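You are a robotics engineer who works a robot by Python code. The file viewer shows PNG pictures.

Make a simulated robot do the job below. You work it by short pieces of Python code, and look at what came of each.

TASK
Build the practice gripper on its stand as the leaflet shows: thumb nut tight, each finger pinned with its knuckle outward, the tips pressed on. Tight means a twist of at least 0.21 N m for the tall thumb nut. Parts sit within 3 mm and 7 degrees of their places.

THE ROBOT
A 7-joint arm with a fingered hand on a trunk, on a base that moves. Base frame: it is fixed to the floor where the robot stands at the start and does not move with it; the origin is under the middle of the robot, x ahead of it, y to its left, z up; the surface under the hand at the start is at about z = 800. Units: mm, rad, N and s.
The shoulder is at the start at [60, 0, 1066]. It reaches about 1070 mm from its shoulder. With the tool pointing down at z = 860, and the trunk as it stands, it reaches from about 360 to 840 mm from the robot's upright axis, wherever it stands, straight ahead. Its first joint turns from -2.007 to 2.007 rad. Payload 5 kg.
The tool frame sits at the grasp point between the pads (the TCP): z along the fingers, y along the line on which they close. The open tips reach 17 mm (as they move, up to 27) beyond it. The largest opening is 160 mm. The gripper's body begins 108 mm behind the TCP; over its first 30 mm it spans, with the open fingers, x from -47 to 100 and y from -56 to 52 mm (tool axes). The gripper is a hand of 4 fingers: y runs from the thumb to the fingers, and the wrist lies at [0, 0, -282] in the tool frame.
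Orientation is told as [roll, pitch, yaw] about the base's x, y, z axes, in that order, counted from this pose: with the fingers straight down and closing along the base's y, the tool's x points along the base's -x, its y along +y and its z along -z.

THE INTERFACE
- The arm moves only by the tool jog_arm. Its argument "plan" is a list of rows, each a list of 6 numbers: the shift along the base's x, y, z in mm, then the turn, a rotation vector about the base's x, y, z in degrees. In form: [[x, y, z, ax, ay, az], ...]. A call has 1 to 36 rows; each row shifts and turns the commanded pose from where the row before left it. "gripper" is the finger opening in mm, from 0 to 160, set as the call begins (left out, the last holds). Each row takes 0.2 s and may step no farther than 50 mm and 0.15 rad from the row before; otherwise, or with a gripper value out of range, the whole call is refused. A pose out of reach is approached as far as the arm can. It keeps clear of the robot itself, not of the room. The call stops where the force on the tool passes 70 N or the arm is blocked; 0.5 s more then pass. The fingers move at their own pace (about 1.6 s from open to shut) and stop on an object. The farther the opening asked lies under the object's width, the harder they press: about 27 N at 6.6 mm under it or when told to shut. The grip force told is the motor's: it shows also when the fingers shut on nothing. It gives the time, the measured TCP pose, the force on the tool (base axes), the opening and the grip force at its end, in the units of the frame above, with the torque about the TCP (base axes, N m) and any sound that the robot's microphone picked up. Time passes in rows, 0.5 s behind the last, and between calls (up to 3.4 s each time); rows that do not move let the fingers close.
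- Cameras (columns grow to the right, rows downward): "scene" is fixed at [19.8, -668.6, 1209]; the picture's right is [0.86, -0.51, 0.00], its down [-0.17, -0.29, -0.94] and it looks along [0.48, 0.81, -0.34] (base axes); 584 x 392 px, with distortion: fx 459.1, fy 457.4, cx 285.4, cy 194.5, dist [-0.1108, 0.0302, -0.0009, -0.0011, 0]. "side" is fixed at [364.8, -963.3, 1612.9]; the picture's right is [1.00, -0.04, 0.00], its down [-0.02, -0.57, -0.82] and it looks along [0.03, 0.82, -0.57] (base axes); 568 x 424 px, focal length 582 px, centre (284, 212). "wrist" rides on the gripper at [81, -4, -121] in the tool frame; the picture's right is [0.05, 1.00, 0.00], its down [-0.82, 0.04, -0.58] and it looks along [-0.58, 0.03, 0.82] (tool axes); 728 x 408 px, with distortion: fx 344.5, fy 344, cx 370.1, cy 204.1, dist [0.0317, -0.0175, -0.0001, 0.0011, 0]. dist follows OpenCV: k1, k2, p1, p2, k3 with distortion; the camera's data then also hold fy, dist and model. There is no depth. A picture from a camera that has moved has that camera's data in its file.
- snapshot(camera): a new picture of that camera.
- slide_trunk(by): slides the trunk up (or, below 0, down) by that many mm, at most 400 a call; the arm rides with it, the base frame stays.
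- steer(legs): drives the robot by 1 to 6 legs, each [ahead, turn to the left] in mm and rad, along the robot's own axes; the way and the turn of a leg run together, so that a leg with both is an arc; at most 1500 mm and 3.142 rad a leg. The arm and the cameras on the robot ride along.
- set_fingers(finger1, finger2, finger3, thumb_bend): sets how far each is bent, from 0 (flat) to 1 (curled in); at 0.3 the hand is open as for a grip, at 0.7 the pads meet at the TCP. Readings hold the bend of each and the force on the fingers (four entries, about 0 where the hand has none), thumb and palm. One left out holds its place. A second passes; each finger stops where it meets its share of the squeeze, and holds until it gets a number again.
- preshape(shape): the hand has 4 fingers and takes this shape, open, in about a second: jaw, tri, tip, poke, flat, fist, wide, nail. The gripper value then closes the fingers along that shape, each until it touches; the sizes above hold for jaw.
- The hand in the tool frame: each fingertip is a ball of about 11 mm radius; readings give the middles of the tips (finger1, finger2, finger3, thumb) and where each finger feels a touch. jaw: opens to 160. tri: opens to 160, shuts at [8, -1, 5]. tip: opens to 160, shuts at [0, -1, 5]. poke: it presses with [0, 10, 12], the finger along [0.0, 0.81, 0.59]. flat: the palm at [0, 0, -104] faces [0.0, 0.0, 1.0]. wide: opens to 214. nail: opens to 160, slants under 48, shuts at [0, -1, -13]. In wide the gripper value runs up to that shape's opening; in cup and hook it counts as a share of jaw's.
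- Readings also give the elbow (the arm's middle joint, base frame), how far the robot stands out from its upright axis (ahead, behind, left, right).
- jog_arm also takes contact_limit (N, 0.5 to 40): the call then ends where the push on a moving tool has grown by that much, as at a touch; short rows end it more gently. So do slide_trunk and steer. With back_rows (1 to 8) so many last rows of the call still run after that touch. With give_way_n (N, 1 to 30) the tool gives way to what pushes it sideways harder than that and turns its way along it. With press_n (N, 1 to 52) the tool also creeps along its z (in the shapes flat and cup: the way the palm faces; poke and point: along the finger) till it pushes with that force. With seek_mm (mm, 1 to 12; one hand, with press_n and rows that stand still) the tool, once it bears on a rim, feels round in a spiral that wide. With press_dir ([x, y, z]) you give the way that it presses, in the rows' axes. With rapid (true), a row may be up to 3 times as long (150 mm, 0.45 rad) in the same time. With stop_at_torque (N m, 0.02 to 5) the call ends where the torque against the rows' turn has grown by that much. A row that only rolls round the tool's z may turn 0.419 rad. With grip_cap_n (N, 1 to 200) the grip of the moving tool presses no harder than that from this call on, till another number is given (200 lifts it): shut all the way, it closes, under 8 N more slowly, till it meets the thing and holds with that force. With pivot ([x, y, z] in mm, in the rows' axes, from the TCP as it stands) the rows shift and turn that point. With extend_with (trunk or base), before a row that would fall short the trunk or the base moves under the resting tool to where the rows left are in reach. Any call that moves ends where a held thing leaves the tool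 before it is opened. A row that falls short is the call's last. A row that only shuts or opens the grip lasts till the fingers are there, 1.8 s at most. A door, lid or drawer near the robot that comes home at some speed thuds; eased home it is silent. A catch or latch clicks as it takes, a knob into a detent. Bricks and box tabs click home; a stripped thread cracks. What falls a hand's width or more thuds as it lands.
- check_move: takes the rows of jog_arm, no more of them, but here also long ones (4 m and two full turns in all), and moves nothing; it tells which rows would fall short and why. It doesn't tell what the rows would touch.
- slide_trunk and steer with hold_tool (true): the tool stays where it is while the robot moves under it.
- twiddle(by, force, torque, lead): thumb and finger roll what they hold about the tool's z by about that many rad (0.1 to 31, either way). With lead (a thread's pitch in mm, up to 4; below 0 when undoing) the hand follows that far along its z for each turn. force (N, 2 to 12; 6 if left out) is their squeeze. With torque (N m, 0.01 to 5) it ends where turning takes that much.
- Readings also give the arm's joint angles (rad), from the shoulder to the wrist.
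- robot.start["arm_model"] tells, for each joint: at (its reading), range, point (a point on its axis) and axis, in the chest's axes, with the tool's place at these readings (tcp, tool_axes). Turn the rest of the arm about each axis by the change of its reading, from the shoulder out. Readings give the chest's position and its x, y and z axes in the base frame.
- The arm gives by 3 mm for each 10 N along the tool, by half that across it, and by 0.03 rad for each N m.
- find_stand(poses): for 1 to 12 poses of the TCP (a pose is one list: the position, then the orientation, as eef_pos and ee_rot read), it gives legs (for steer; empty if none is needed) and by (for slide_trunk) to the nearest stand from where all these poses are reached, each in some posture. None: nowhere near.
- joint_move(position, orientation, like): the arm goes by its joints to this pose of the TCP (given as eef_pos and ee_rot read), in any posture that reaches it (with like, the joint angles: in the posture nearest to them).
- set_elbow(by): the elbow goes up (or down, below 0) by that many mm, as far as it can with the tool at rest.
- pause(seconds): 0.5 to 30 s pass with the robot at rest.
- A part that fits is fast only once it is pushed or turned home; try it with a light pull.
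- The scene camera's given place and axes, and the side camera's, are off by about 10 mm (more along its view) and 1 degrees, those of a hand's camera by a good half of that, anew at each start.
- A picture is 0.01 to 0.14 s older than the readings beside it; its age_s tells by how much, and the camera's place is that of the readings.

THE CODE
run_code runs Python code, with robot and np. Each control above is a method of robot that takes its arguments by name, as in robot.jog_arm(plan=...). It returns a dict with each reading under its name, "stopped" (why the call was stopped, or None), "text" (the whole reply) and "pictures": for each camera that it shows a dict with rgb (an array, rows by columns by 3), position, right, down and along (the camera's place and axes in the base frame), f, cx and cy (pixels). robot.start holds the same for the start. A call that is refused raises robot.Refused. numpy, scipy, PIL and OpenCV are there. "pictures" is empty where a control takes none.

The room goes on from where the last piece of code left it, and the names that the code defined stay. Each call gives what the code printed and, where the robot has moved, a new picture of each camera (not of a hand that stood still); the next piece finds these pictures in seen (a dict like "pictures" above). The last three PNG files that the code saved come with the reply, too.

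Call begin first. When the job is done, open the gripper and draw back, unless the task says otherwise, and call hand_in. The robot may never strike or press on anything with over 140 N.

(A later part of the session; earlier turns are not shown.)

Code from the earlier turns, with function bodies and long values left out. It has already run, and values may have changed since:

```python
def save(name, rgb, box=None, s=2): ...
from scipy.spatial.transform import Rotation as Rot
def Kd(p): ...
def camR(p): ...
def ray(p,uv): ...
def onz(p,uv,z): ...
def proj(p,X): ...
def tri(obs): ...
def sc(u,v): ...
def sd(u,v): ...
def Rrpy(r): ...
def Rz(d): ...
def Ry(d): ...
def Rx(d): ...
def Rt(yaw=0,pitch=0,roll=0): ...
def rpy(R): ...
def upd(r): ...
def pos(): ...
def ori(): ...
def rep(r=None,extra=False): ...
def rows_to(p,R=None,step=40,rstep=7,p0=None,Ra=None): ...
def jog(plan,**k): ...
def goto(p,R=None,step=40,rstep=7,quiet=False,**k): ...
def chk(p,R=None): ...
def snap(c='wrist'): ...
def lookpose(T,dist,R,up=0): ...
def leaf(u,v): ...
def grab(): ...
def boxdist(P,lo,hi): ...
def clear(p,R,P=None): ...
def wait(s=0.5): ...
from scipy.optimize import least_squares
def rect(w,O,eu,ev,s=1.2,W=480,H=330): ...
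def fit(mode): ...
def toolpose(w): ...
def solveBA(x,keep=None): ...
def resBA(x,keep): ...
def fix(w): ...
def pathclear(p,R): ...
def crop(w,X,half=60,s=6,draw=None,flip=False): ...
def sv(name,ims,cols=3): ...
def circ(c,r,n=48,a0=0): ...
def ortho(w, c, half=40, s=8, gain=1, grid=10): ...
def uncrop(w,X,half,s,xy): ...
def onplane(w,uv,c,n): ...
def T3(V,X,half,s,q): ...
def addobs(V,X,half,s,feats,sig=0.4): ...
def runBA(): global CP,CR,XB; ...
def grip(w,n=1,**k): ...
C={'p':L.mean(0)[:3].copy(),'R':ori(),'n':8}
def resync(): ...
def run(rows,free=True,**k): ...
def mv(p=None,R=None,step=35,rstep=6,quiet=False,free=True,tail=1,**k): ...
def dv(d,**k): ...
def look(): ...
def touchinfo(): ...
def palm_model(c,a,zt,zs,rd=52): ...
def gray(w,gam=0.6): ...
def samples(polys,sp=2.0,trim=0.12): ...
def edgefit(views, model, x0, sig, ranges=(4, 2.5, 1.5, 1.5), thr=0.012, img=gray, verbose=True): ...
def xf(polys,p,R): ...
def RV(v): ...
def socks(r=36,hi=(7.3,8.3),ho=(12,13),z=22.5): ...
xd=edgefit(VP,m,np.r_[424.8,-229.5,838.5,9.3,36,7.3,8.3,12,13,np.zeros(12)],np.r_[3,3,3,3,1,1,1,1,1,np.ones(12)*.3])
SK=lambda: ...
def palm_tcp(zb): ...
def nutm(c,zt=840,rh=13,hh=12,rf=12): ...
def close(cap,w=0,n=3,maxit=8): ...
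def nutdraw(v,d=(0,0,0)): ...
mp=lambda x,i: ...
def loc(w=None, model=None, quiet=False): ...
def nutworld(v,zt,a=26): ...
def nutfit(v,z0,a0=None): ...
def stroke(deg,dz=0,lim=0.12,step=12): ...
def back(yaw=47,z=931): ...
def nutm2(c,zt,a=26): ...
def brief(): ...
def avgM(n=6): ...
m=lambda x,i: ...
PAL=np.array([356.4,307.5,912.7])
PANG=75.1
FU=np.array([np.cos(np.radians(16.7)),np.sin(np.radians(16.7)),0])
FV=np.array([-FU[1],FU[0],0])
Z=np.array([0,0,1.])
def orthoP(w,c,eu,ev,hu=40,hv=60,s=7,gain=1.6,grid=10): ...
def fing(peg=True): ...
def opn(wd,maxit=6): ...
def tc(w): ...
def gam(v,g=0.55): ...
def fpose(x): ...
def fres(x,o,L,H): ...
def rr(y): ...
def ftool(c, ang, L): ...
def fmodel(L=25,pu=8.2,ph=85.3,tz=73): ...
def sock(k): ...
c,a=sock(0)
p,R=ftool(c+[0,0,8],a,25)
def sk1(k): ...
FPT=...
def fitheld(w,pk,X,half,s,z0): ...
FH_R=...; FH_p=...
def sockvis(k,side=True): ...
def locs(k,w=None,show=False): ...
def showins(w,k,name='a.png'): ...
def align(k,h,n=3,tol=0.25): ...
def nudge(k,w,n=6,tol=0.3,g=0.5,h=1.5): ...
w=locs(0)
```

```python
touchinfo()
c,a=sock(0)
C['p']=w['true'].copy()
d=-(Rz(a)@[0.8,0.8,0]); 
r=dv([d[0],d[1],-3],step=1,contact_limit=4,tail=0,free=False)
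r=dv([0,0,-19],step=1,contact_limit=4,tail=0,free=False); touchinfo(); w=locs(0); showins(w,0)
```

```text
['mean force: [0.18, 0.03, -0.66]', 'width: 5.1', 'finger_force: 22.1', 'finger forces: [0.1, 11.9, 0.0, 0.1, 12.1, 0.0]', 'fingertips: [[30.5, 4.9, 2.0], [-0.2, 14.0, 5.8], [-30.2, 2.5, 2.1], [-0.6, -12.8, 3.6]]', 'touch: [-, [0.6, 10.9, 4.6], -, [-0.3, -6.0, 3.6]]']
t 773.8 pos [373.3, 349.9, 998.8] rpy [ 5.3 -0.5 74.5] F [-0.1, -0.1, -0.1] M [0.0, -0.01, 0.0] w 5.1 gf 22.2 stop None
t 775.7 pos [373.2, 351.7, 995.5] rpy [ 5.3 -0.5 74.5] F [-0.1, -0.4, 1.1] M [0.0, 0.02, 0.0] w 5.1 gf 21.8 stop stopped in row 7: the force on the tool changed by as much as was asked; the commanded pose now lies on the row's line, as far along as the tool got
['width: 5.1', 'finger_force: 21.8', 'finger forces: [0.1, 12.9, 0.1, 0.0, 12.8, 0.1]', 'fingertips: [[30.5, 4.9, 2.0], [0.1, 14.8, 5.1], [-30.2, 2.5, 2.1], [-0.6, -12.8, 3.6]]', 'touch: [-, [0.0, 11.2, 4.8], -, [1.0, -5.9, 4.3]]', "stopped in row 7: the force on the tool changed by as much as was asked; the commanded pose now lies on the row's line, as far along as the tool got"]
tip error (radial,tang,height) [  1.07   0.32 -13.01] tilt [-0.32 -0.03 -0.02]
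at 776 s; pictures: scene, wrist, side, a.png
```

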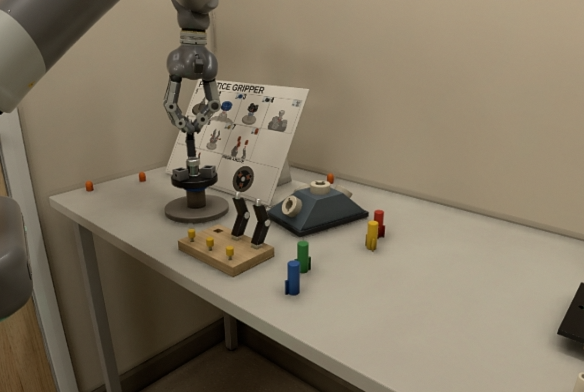

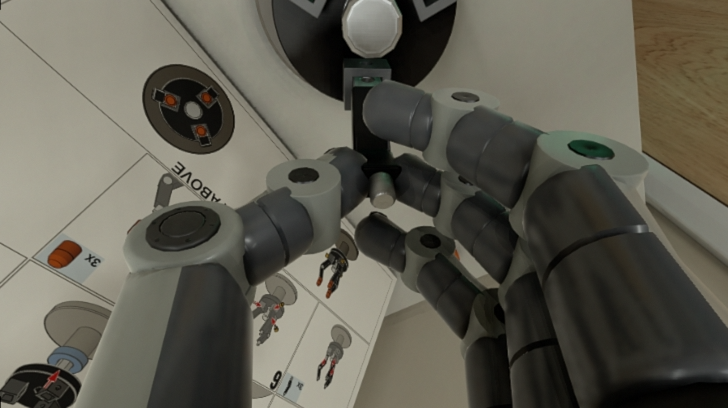

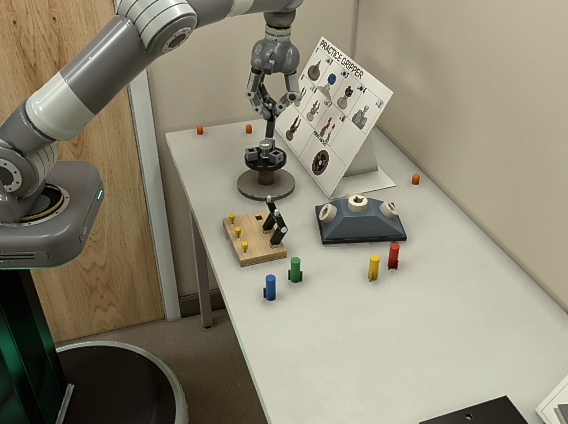

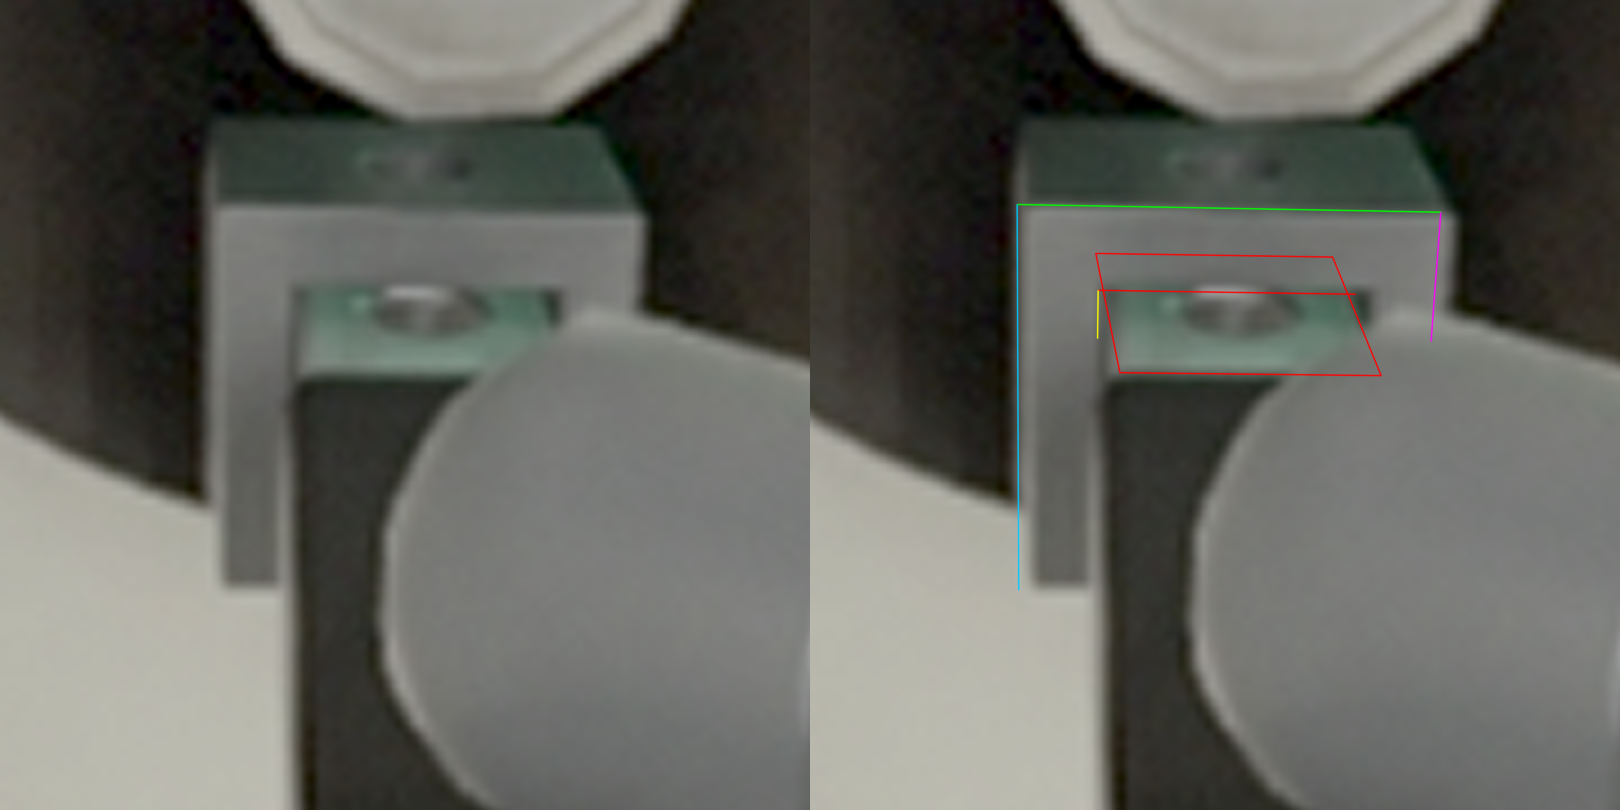

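```python
C['p']=w['true'].copy()
d=Rz(a)@[-0.8,1.3,0.3]
dv(d,free=False); print(avgM(3))
r=dv([0,0,-14],step=0.7,contact_limit=6,tail=0,free=False); touchinfo(); w=locs(0)
sv('a.png',[crop(gam(w),c,45,10),crop(gam(tc(w)),[5,0,35],90,5,draw=xf(fmodel(),FH_p,FH_R))],2)
```

```text
t 777.3 pos [371.6, 351.1, 995.3] rpy [ 5.6 -0.1 74.5] F [0.5, 0.4, 0.0] M [-0.02, -0.06, 0.03] w 5.1 gf 21.7 stop None
[ 0.01 -0.04  0.01 -0.03  0.43 -0.47]
t 781.8 pos [372.8, 350.1, 990.5] rpy [ 5.6 -0.1 74.4] F [0.1, -1.6, 1.1] M [0.06, 0.0, 0.05] w 5.2 gf 22.1 stop stopped in row 13: the force on the tool changed by as much as was asked; the commanded pose now lies on the row's line, as far along as the tool got
['width: 5.2', 'finger_force: 22.1', 'finger forces: [0.0, 13.6, 0.0, 0.0, 13.5, 0.0]', 'fingertips: [[30.5, 4.9, 2.0], [0.1, 14.8, 5.1], [-30.2, 2.5, 2.1], [-0.6, -12.8, 3.6]]', 'touch: [-, [0.0, 11.4, 4.6], -, [0.5, -5.7, 4.1]]', "stopped in row 13: the force on the tool changed by as much as was asked; the commanded pose now lies on the row's line, as far along as the tool got"]
tip error (radial,tang,height) [ -1.71   1.41 -17.76] tilt [ 0.12  0.28 -0.01]
at 782 s; pictures: scene, wrist, side, a.png
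```

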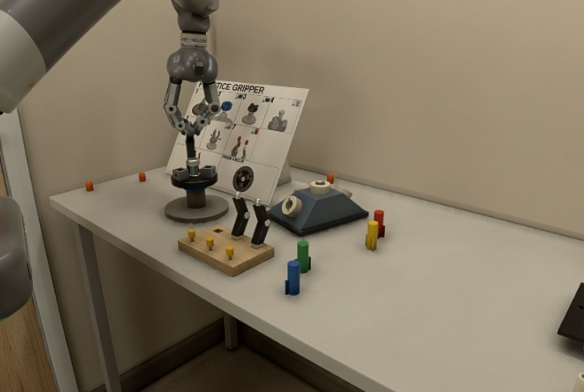

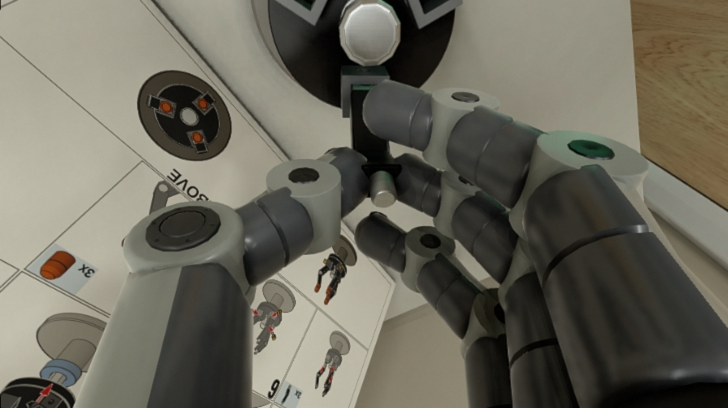

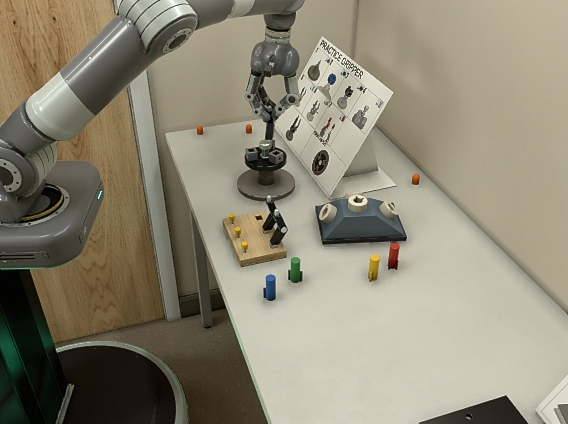

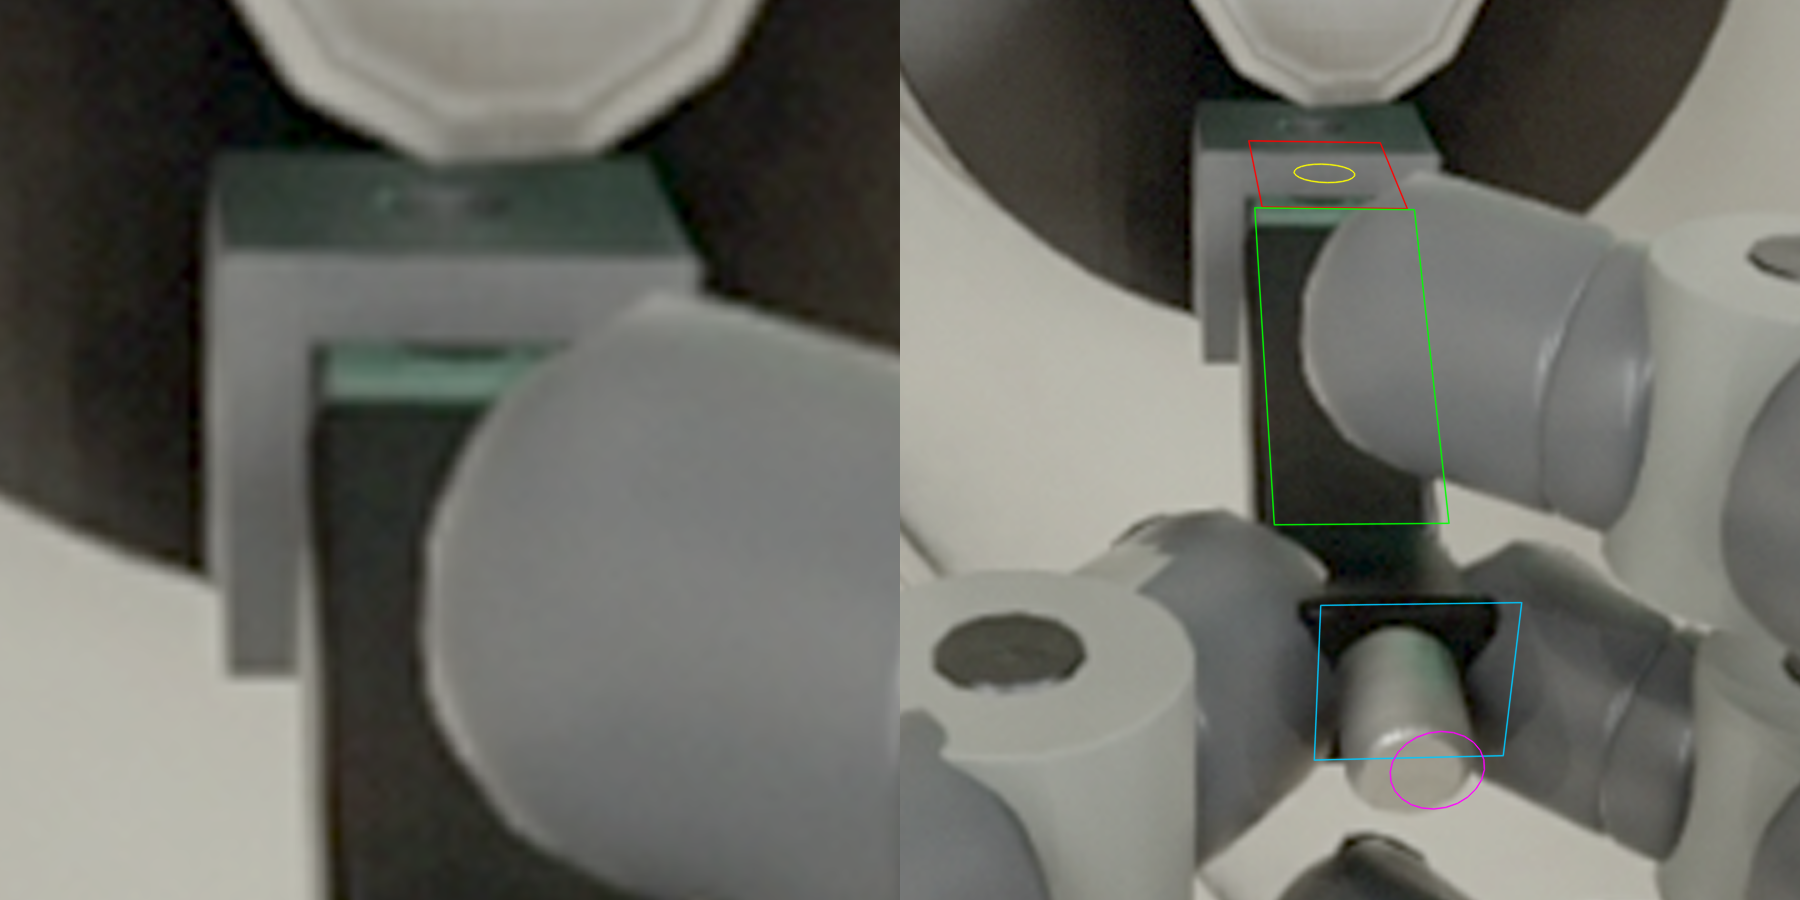

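```python
opn(34); wait(1)
w=locs(0)
sv('a.png',[crop(gam(w),c,45,10),crop(gam(w),c+[0,0,50],90,5,draw=xf(fmodel(),c+[0,0,2.5]+w['x'][:3]-PAL,Rz(a)))],2)
```

```text
t 784.3 pos [372.7, 350.5, 990.6] rpy [ 5.6 -0.1 74.4] F [-0.1, 0.0, 0.0] M [0.0, 0.0, 0.0] w 33.9 gf 0.1 stop None
['mean force: [-0.19, -0.6, 0.38]', 'width: 33.9', 'finger_force: 0.1', 'finger forces: [0.0, 0.0, 0.1, 0.0, 0.1, 0.0]', 'fingertips: [[29.6, 27.8, 7.2], [0.4, 27.8, 5.4], [-30.3, 27.2, 6.0], [0.1, -30.1, 4.1]]']
tip error (radial,tang,height) [ -0.96   1.24 -18.33] tilt [ 0.07  0.29 -0.07]
at 786 s; pictures: scene, wrist, side, a.png
```

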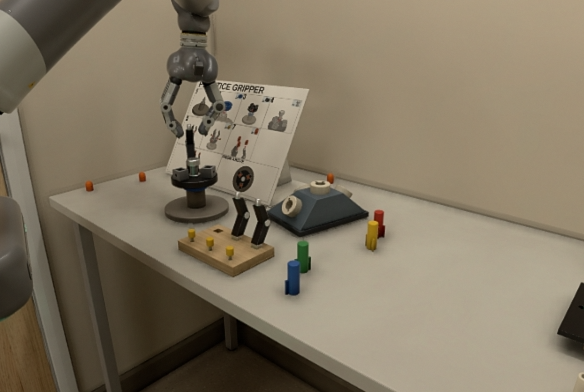

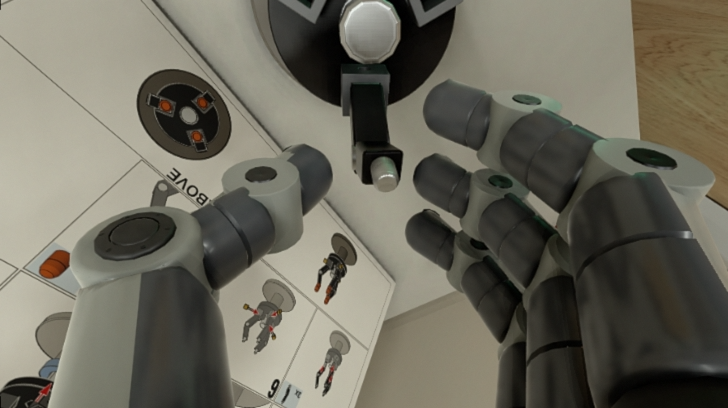

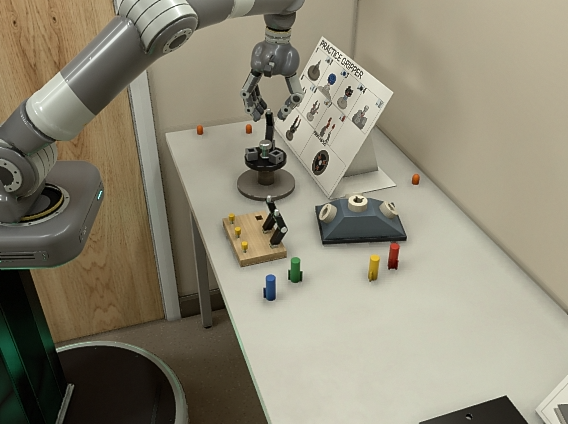

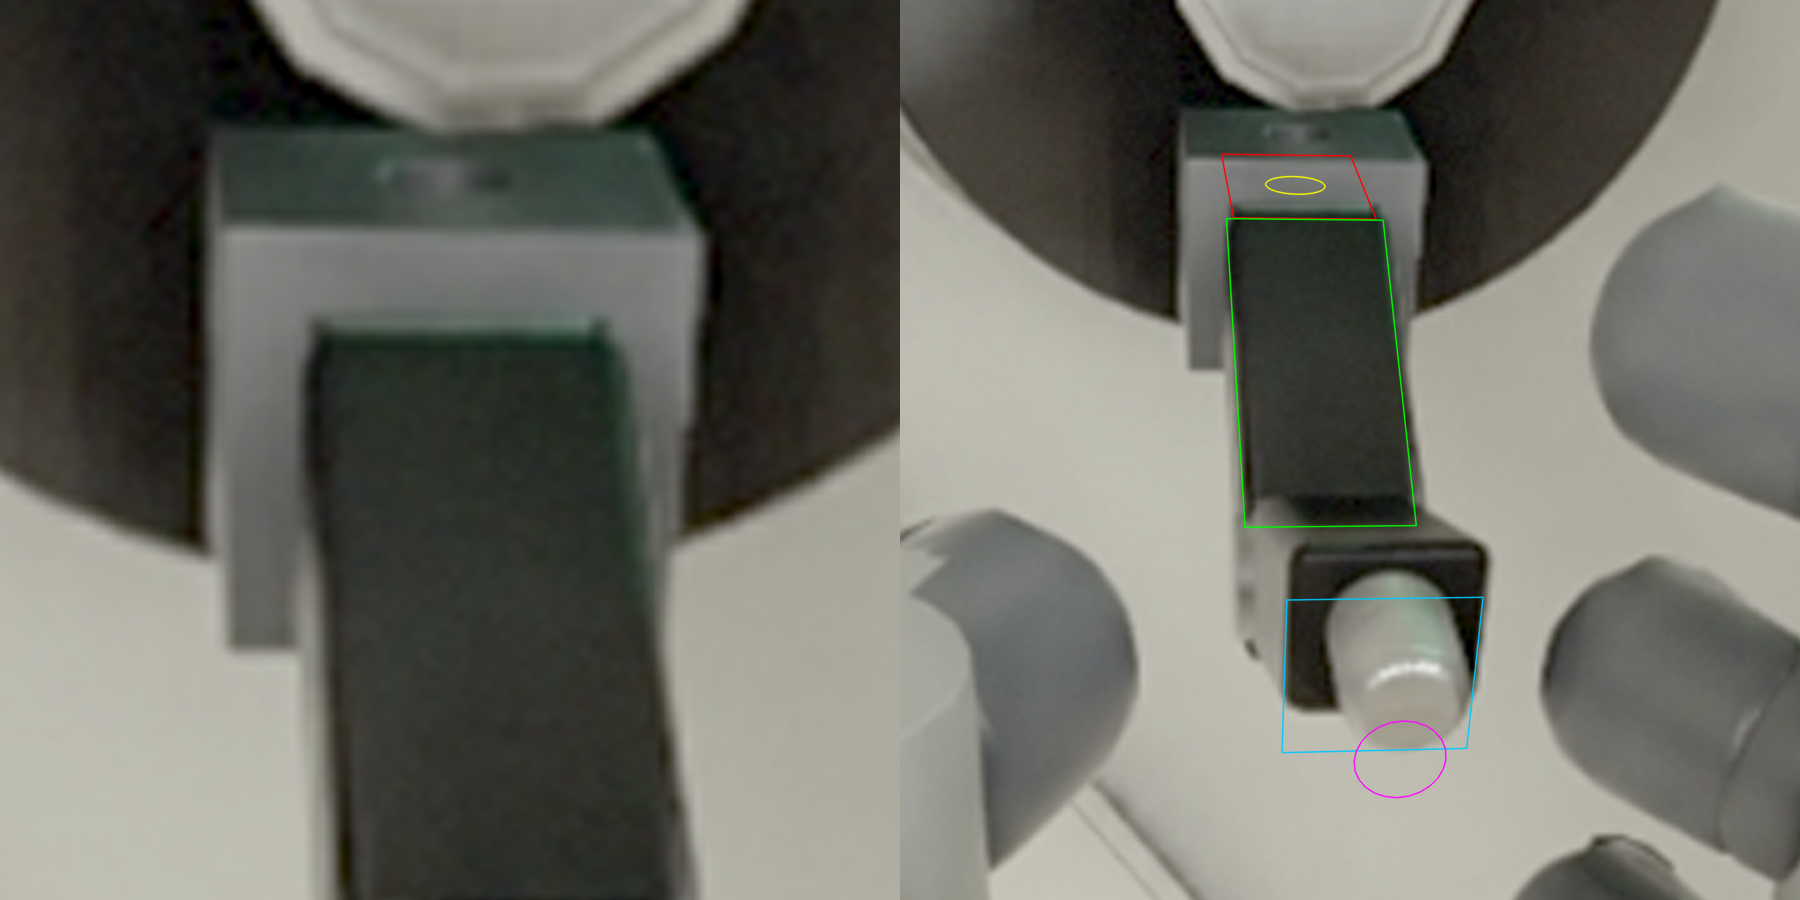

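```python
wS0=w
dv([0,0,55],step=10); opn(90)
R=Rt(-15,-25); T=c+[0,0,30]; p=lookpose(T,245,R,up=5); print(p,pathclear(p,R))
mv([p[0],p[1],1060],R,rstep=5); mv(p,step=15)
w=look(); x=edgefit([w],mp,np.r_[PAL,PANG],[1,1,1,.3]); w['x']=x; wS1=w
ur=Rz(a)@[1,0,0]; ut=Rz(a)@[0,1,0]; cc=c+x[:3]-PAL
sv('a.png',[orthoP(w,cc+8.5*ut+[0,0,40],ur,Z,35,60,8),crop(gam(w),cc+[0,0,35],96,5,draw=mp(x,0))],2)
```

```text
t 787.4 pos [370.7, 351.6, 1045.6] rpy [ 5.6 -0.1 74.4] F [-0.3, 0.1, -0.2] M [-0.03, -0.04, -0.04] w 33.9 gf 0.0 stop None
t 788.9 pos [370.7, 351.5, 1045.1] rpy [ 5.6 -0.1 74.4] F [0.5, -0.2, -0.5] M [0.0, -0.02, 0.0] w 89.5 gf 0.0 stop None
['mean force: [0.02, 0.0, 0.06]', 'width: 89.5', 'finger_force: 0.0', 'finger forces: [0.0, 0.0, 0.0, 0.0, 0.0, 0.0]', 'fingertips: [[30.4, 55.0, 7.2], [0.2, 55.6, 5.9], [-30.2, 54.6, 5.6], [-0.3, -56.8, 3.5]]']
[283.05 361.05 992.02] 92.57648063941066
t 793.3 pos [282.0, 360.1, 1061.7] rpy [  0.1 -25.3 -14.9] F [0.8, 0.2, -0.7] M [0.01, 0.03, 0.0] w 89.6 gf 0.1 stop None
t 794.6 pos [282.1, 362.4, 992.8] rpy [  0.  -25.3 -14.8] F [-0.3, -0.1, 0.5] M [-0.02, 0.0, 0.01] w 89.6 gf 0.0 stop None
fit [357.02 307.97 911.57  75.07] n 106 med px 0.18913224557857658 sd [0.22 0.1  0.21 0.08]
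at 795 s; pictures: scene, wrist, side, a.png
```

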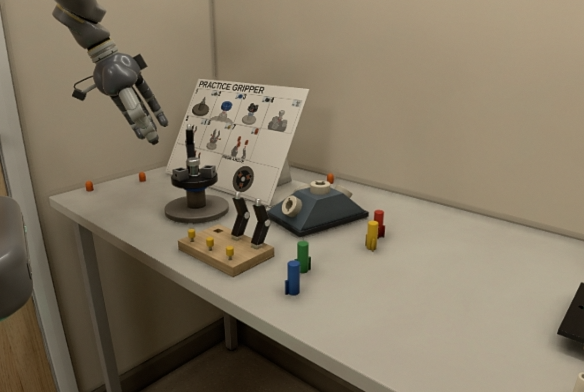

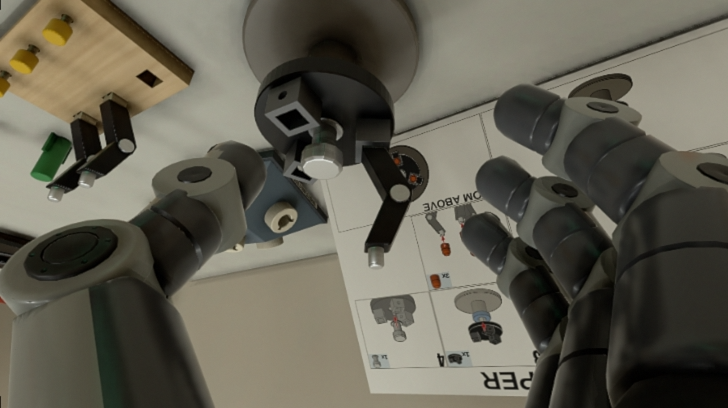

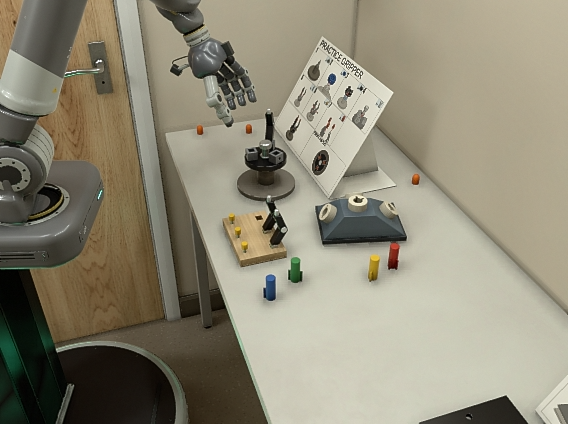

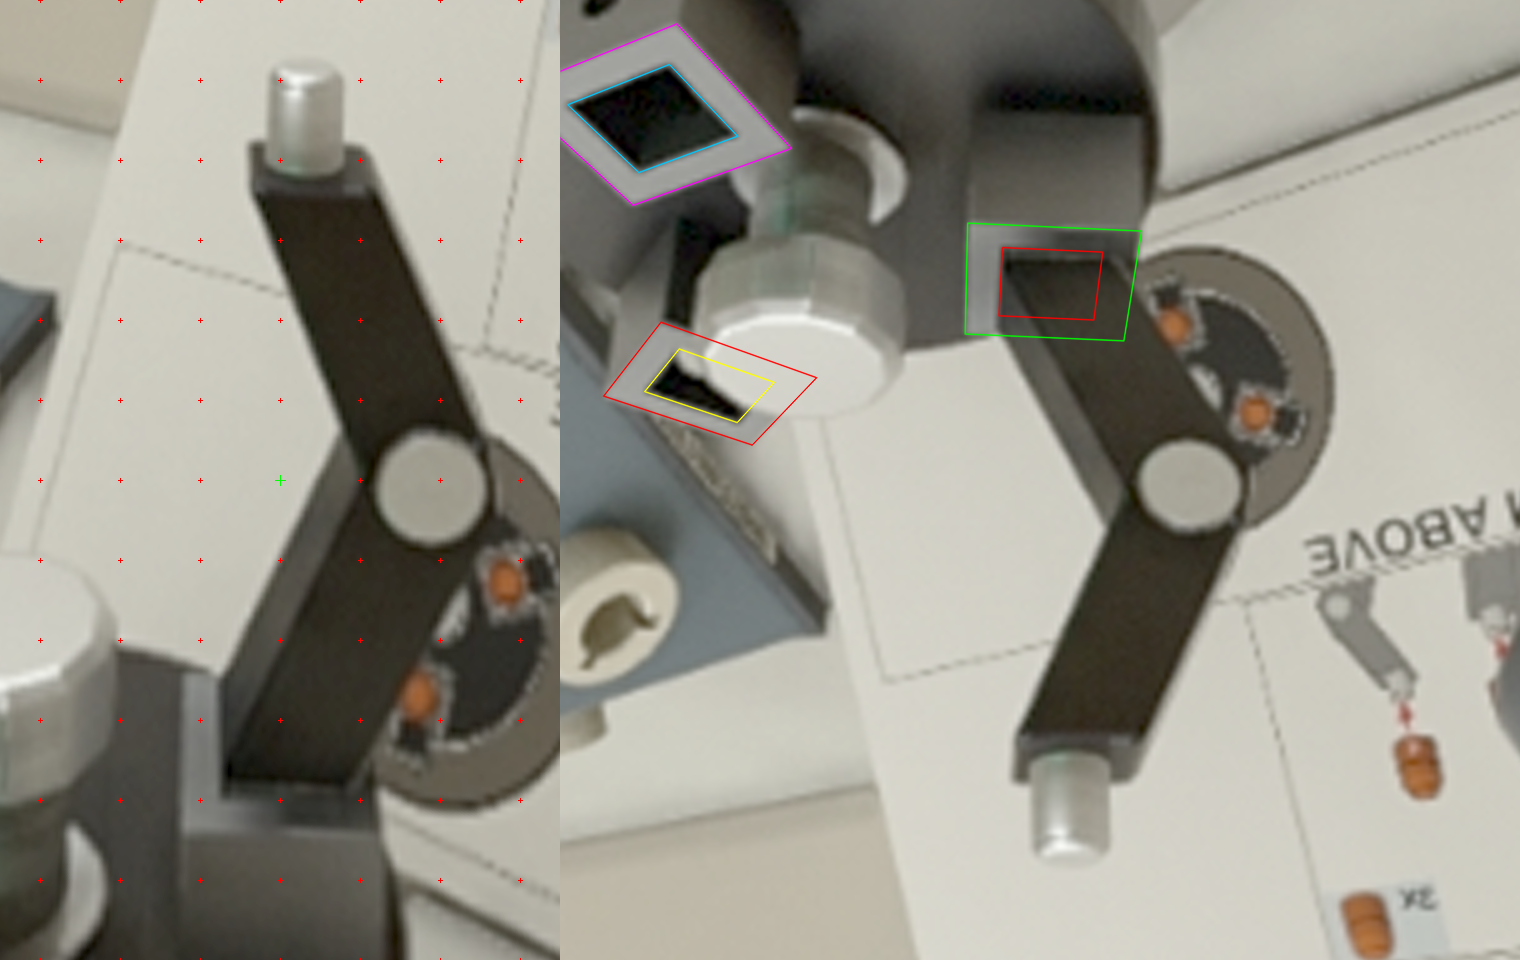

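```python
def fmodel(L=25,pu=4.1,ph=85.6,tz=73.3):
    o=[]
    o.append(np.array([[-7,-8,0],[-7,-8,-L],[-7,8,-L],[-7,8,0],[-7,-8,0]]))
    o.append(np.array([[-6.9,-8.8,0],[10.8,-8.8,36.7],[10.8,8.8,36.7],[-6.9,8.8,0],[-6.9,-8.8,0]]))
    o.append(np.array([[pu-7.4,-8,tz],[pu-7.4,8,tz],[pu+7.4,8,tz],[pu+7.4,-8,tz],[pu-7.4,-8,tz]]))
    o.append(circ([pu-0.5,0,ph],3.6,24))
    a=np.linspace(0,2*np.pi,25); o.append(np.c_[-7+0*a,3.5*np.cos(a),-12.5+3.5*np.sin(a)])
    return o
FPT={'bl':(-7,-7.8,-25),'br':(-7,7.8,-25),'h':(-7,0,-12.5),'sl':(-6.9,-8.8,0),'sr':(-6.9,8.8,0),'tl':(-3.3,-8,73.3),'tr':(-3.3,8,73.3),'ol':(11.5,-8,73.3),'or':(11.5,8,73.3),'peg':(3.6,0,85.6)}
sv('b.png',[crop(gam(v),cq+[0,0,40],85,5,draw=xf(fmodel(),cq+[0,0,2.3],Rz(a))) for v,cq in ((wS0,c+wS0['x'][:3]-PAL),(wS1,cc))],2)
mv(C['p']+[0,0,70],step=20); mv([300,200,1060],Rt(16.7),rstep=5); mv([360,90,1000])
upd(robot.preshape(shape='tip')); opn(23)
PM=np.r_[XB['fM'][:2],912.5]; G=PM+2.9*FU; G[2]=900.5
mv([G[0],G[1],945],step=15); mv([G[0],G[1],925],step=6); w=look()
Rl=Rz(16.7)@Ry(3.2)
sv('a.png',[crop(gam(w),PM-[0,0,40],100,4.2,draw=xf(fmodel(),np.r_[PM[:2],829]-8.0*FU,Rl))])
```

```text
t 796.4 pos [283.3, 360.8, 1062.1] rpy [  0.2 -25.2 -14.8] F [-0.2, -0.1, -0.7] M [0.0, -0.01, -0.02] w 89.6 gf 0.1 stop None
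t 798.9 pos [298.8, 198.8, 1059.8] rpy [ 0.1  0.2 16.7] F [-1.1, -0.4, -0.1] M [-0.01, 0.04, -0.01] w 89.6 gf 0.0 stop None
t 800.3 pos [360.0, 88.9, 998.8] rpy [ 0.1  0.2 16.7] F [-0.2, 0.2, -0.7] M [0.0, -0.01, -0.01] w 89.6 gf 0.0 stop None
t 805.0 pos [359.6, 89.2, 997.5] rpy [ 0.1  0.2 16.7] F [-0.6, 0.1, -0.6] M [-0.01, -0.02, -0.01] w 24.4 gf 0.0 stop None
['mean force: [0.06, 0.02, -0.05]', 'width: 24.4', 'finger_force: 0.0', 'finger forces: [0.1, 0.0, 0.1, 0.0, 0.0, 0.1]', 'fingertips: [[29.4, 124.1, -15.8], [-0.1, 21.0, 6.5], [-30.3, 125.2, -14.7], [0.5, -23.6, 3.9]]']
t 806.2 pos [362.1, 90.1, 944.4] rpy [ 0.1  0.3 16.7] F [0.6, -0.1, -0.8] M [-0.02, 0.02, -0.01] w 24.4 gf 0.0 stop None
t 807.4 pos [363.9, 88.8, 926.1] rpy [ 0.1  0.2 16.7] F [-0.4, -0.4, -0.5] M [-0.02, 0.01, 0.0] w 24.4 gf 0.1 stop None
at 808 s; pictures: scene, wrist, side, b.png, a.png
```

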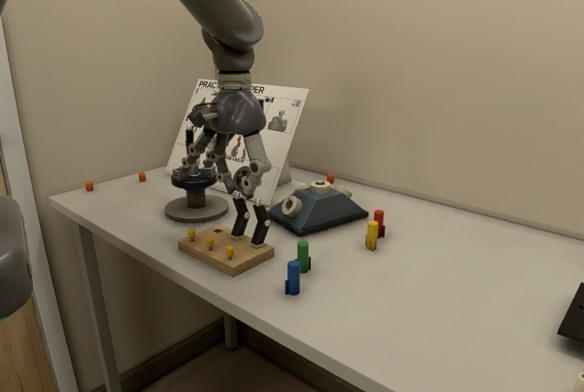

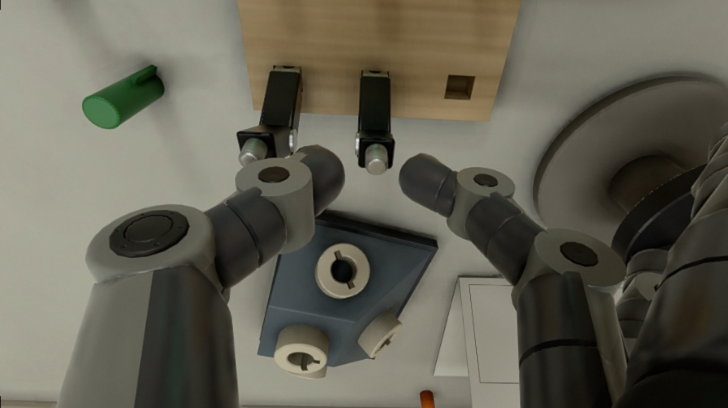

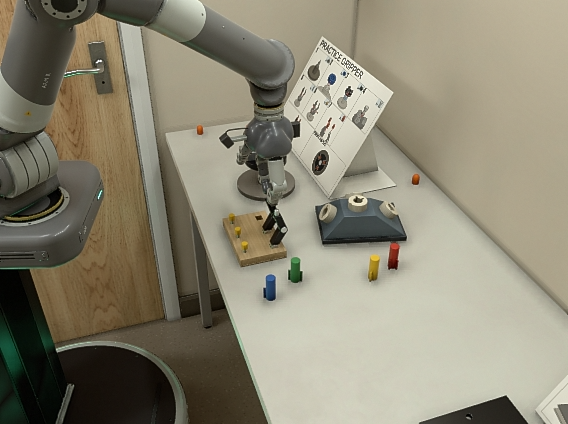

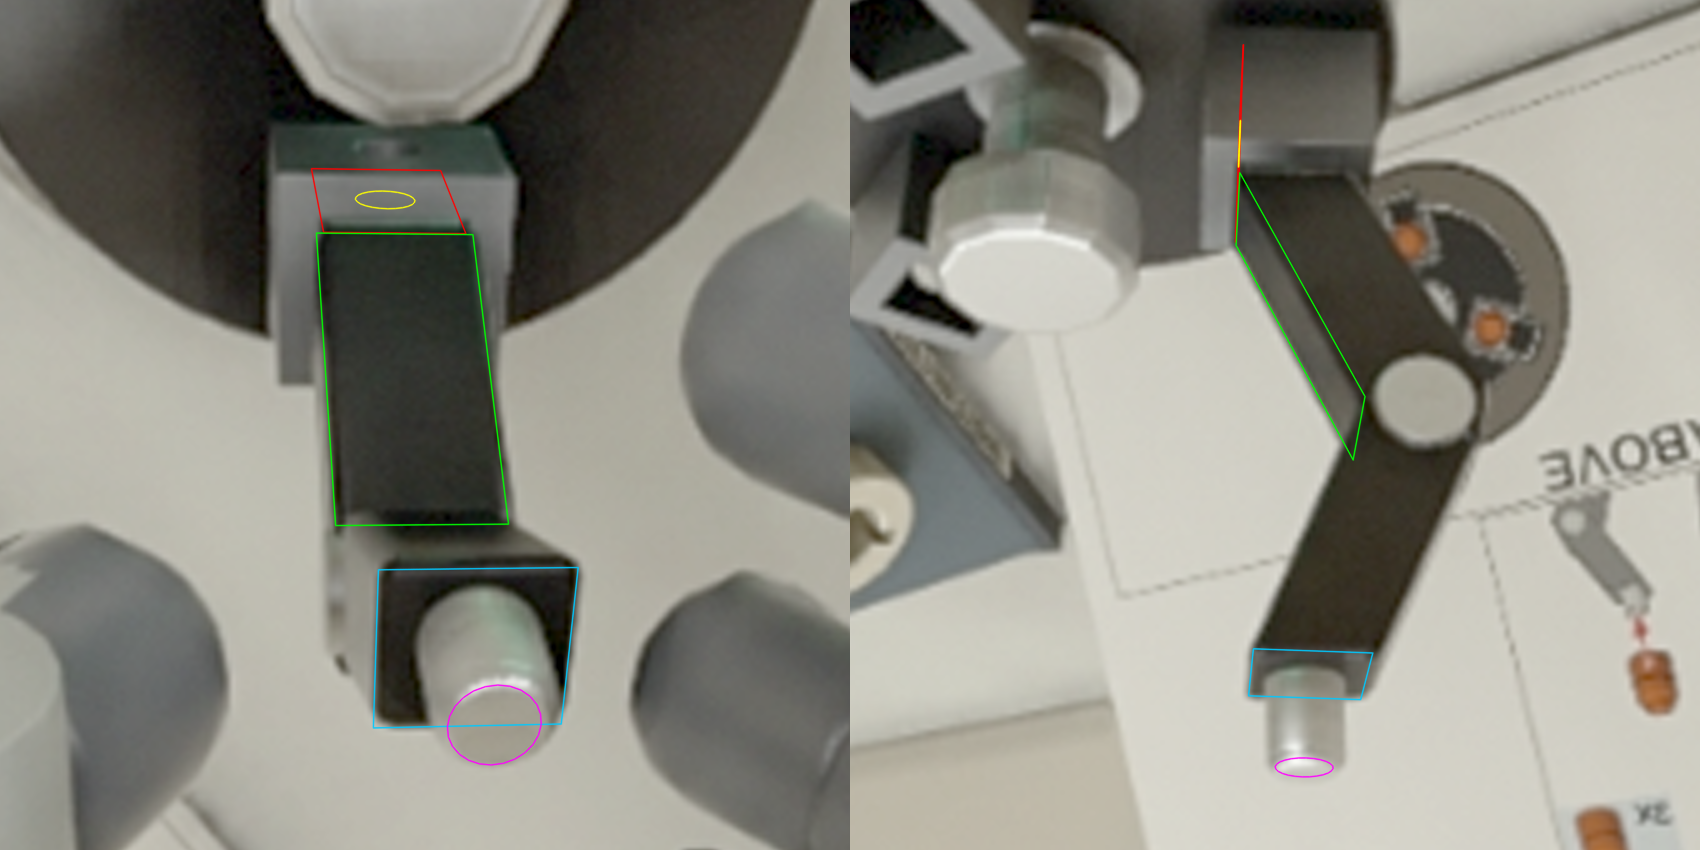

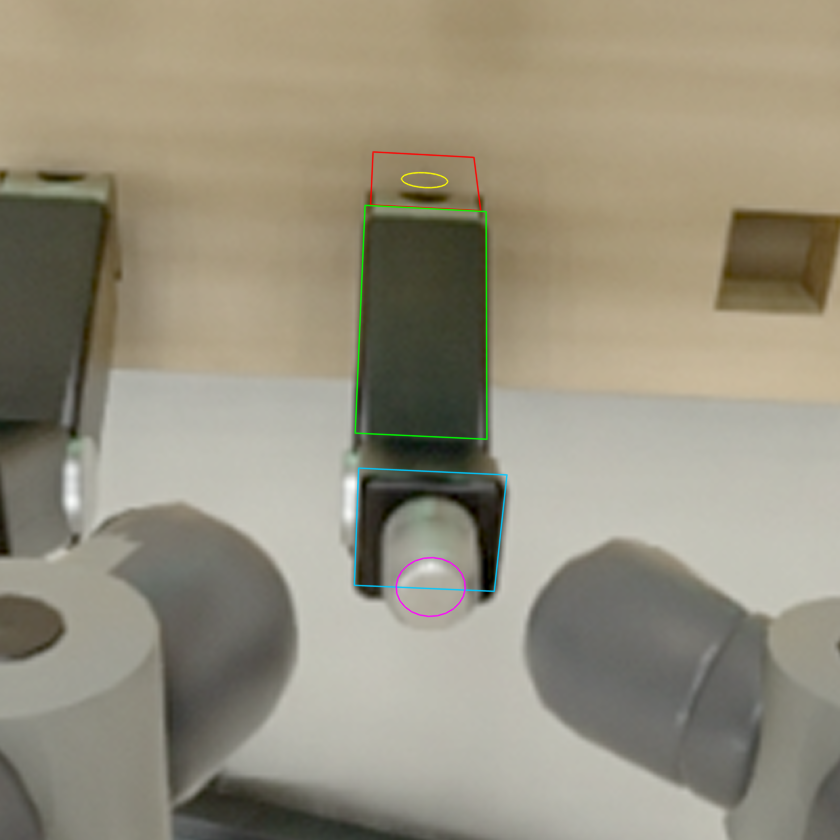

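```python
G=PM+3.3*FU-0.8*FV; G[2]=900.5
mv(G,step=3,contact_limit=2.5); wq=look()
close(14)
w0=look(); zs=w0['p'][2]-829
r=dv([0,0,30],step=3,contact_limit=4); touchinfo()
dv([0,0,120],step=15)
mv([400,200,1055],Rt(-20),step=20,rstep=4); touchinfo()
w=look(); print(zs)
sv('a.png',[crop(gam(tc(q)),[5,0,35],90,5) for q in (w0,w)],2)
```

```text
t 810.1 pos [365.3, 89.5, 901.0] rpy [ 0.1  0.2 16.7] F [-0.2, -0.1, 0.8] M [-0.01, 0.02, 0.0] w 24.4 gf 0.0 stop None
t 812.3 pos [365.4, 89.6, 900.7] rpy [ 0.1  0.2 16.7] F [1.0, 0.7, 0.7] M [-0.01, 0.03, 0.02] w 15.8 gf 14.3 stop None
['mean force: [-0.16, 0.33, -0.21]', 'width: 15.8', 'finger_force: 14.3', 'finger forces: [0.0, 11.4, 0.1, 0.0, 11.0, 0.0]', 'fingertips: [[29.6, 104.1, 0.5], [0.6, 15.7, 5.2], [-30.7, 104.1, 0.2], [-0.2, -19.1, 2.8]]', 'touch: [-, [0.2, 8.3, 4.9], -, [-0.6, -9.5, 2.9]]']
t 815.3 pos [364.4, 90.0, 931.9] rpy [ 0.   0.3 16.7] F [-0.4, 0.7, -0.8] M [0.04, -0.01, -0.01] w 15.7 gf 14.4 stop None
['width: 15.7', 'finger_force: 14.4', 'finger forces: [0.0, 11.1, 0.1, 0.1, 11.1, 0.0]', 'fingertips: [[30.6, 95.0, 4.1], [0.6, 15.7, 5.2], [-30.6, 97.1, 3.1], [-0.2, -19.1, 2.8]]', 'touch: [-, [0.5, 7.7, 5.0], -, [0.1, -8.8, 1.9]]']
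t 817.3 pos [366.6, 89.8, 1051.0] rpy [ 0.1  0.3 16.8] F [1.2, -0.4, -0.8] M [0.0, 0.0, 0.01] w 15.7 gf 13.7 stop None
t 819.9 pos [399.4, 199.9, 1056.4] rpy [ -0.2  -0.2 -19.7] F [-0.1, 0.2, -1.3] M [0.0, 0.03, 0.02] w 15.7 gf 13.7 stop None
['width: 15.7', 'finger_force: 13.7', 'finger forces: [0.0, 11.1, 0.0, 0.1, 10.9, 0.1]', 'fingertips: [[30.6, 95.0, 4.1], [0.6, 15.7, 5.2], [-30.6, 97.1, 3.1], [-0.2, -19.1, 2.8]]', 'touch: [-, [-0.1, 8.1, 4.8], -, [0.3, -8.9, 3.4]]']
71.79231968492172
at 820 s; pictures: scene, wrist, side, a.png
```

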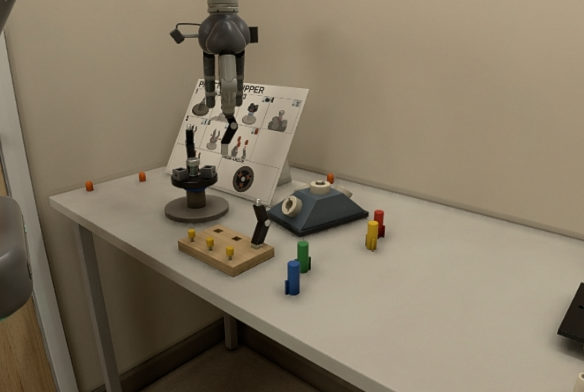

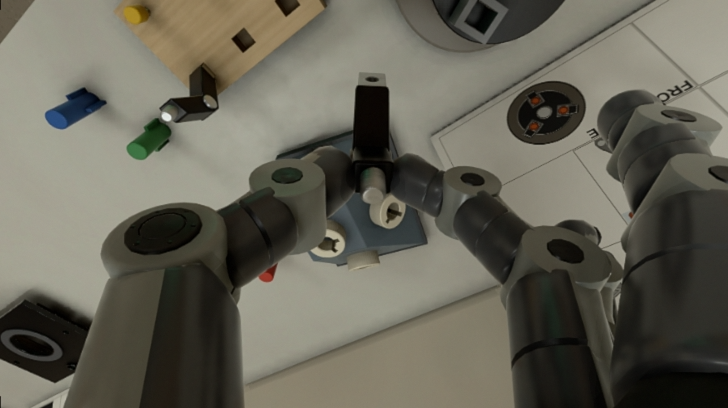

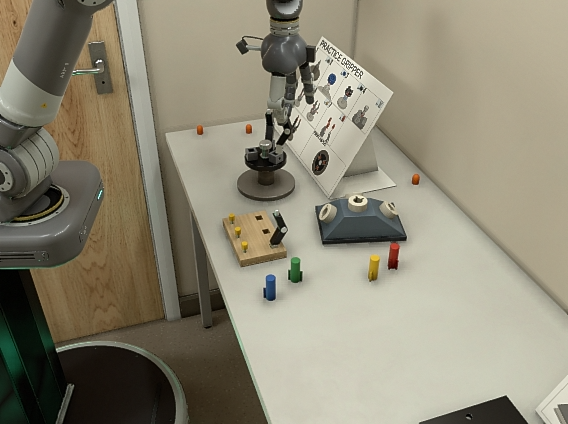

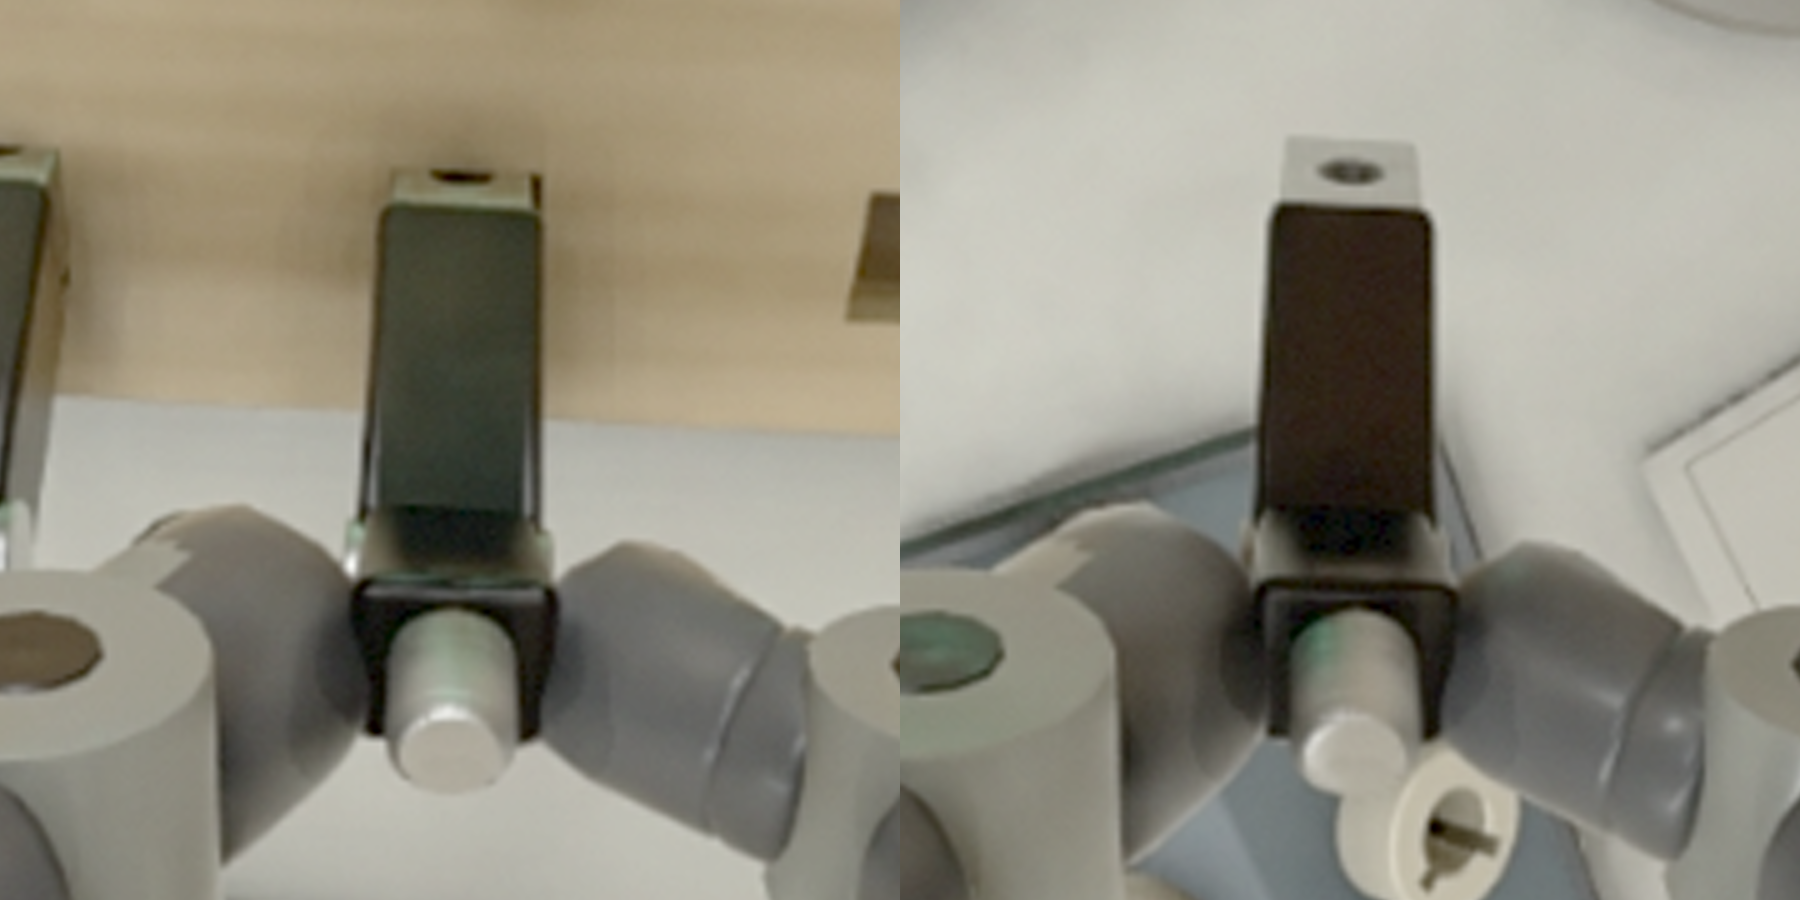

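```python
FH_p,FH_R=fitheld(w,{'bl':(1286,136),'br':(1416,143),'h':(1351,171),'sl':(1272,202),'sr':(1432,209),'tl':(1256,579),'tr':(1462,588),'ol':(1256,734),'peg':(1354,756)},[5,0,35],90,5,71.7)
k=2; c,a=sock(k)
p,R=ftool(c+[0,0,45],a,25); print(p,np.degrees(rpy(R)),pathclear(p,R))
mv([p[0],p[1],1060],R,step=15,rstep=4)
p,R=ftool(c+[0,0,8],a,25); mv(p,step=8)
w=locs(k); C['p']=w['true'].copy()
p,R=ftool(c+[0,0,2],a,25); mv(p,R,step=2,free=False); w=locs(k)
w=nudge(k,w,n=4,tol=0.5,h=2); showins(w,k)
```

```text
held [10.26 -0.4  71.37  0.05  2.16 -0.2 ] [ 0.7 -0.6 -0.9 -1.3  0.3  0.7  0.3  2.3  0.2  2.5  0.2  0.9 -0.3  0.5 -1.1  0.3  0.8 -2.6 -0.8]
[ 387.47  276.96 1054.41] [  0.06  -2.16 -45.1 ] 84.19592829411634
t 822.4 pos [387.0, 278.6, 1059.4] rpy [ -0.1  -2.3 -45. ] F [0.3, 0.0, -0.9] M [-0.05, 0.02, 0.0] w 15.7 gf 14.3 stop None
t 823.9 pos [387.8, 276.9, 1018.4] rpy [ -0.1  -2.3 -45. ] F [0.6, -0.3, -0.5] M [0.01, 0.03, 0.01] w 15.7 gf 13.7 stop None
tip error (radial,tang,height) [0.05 0.31 8.12] tilt [-0.15 -0.08  0.12]
t 825.5 pos [388.9, 276.5, 1010.9] rpy [ -0.1  -2.3 -45. ] F [0.8, 0.0, -0.3] M [-0.04, 0.01, -0.01] w 15.7 gf 13.7 stop None
tip error (radial,tang,height) [0.97 0.22 1.93] tilt [-0.11 -0.07  0.08]
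tip error (radial,tang,height) [-0.3  -0.65  2.15] tilt [-0.06 -0.1   0.05]
tip error (radial,tang,height) [-0.33 -0.41  1.98] tilt [-0.06 -0.1   0.05]
at 828 s; pictures: scene, wrist, side, a.png
```

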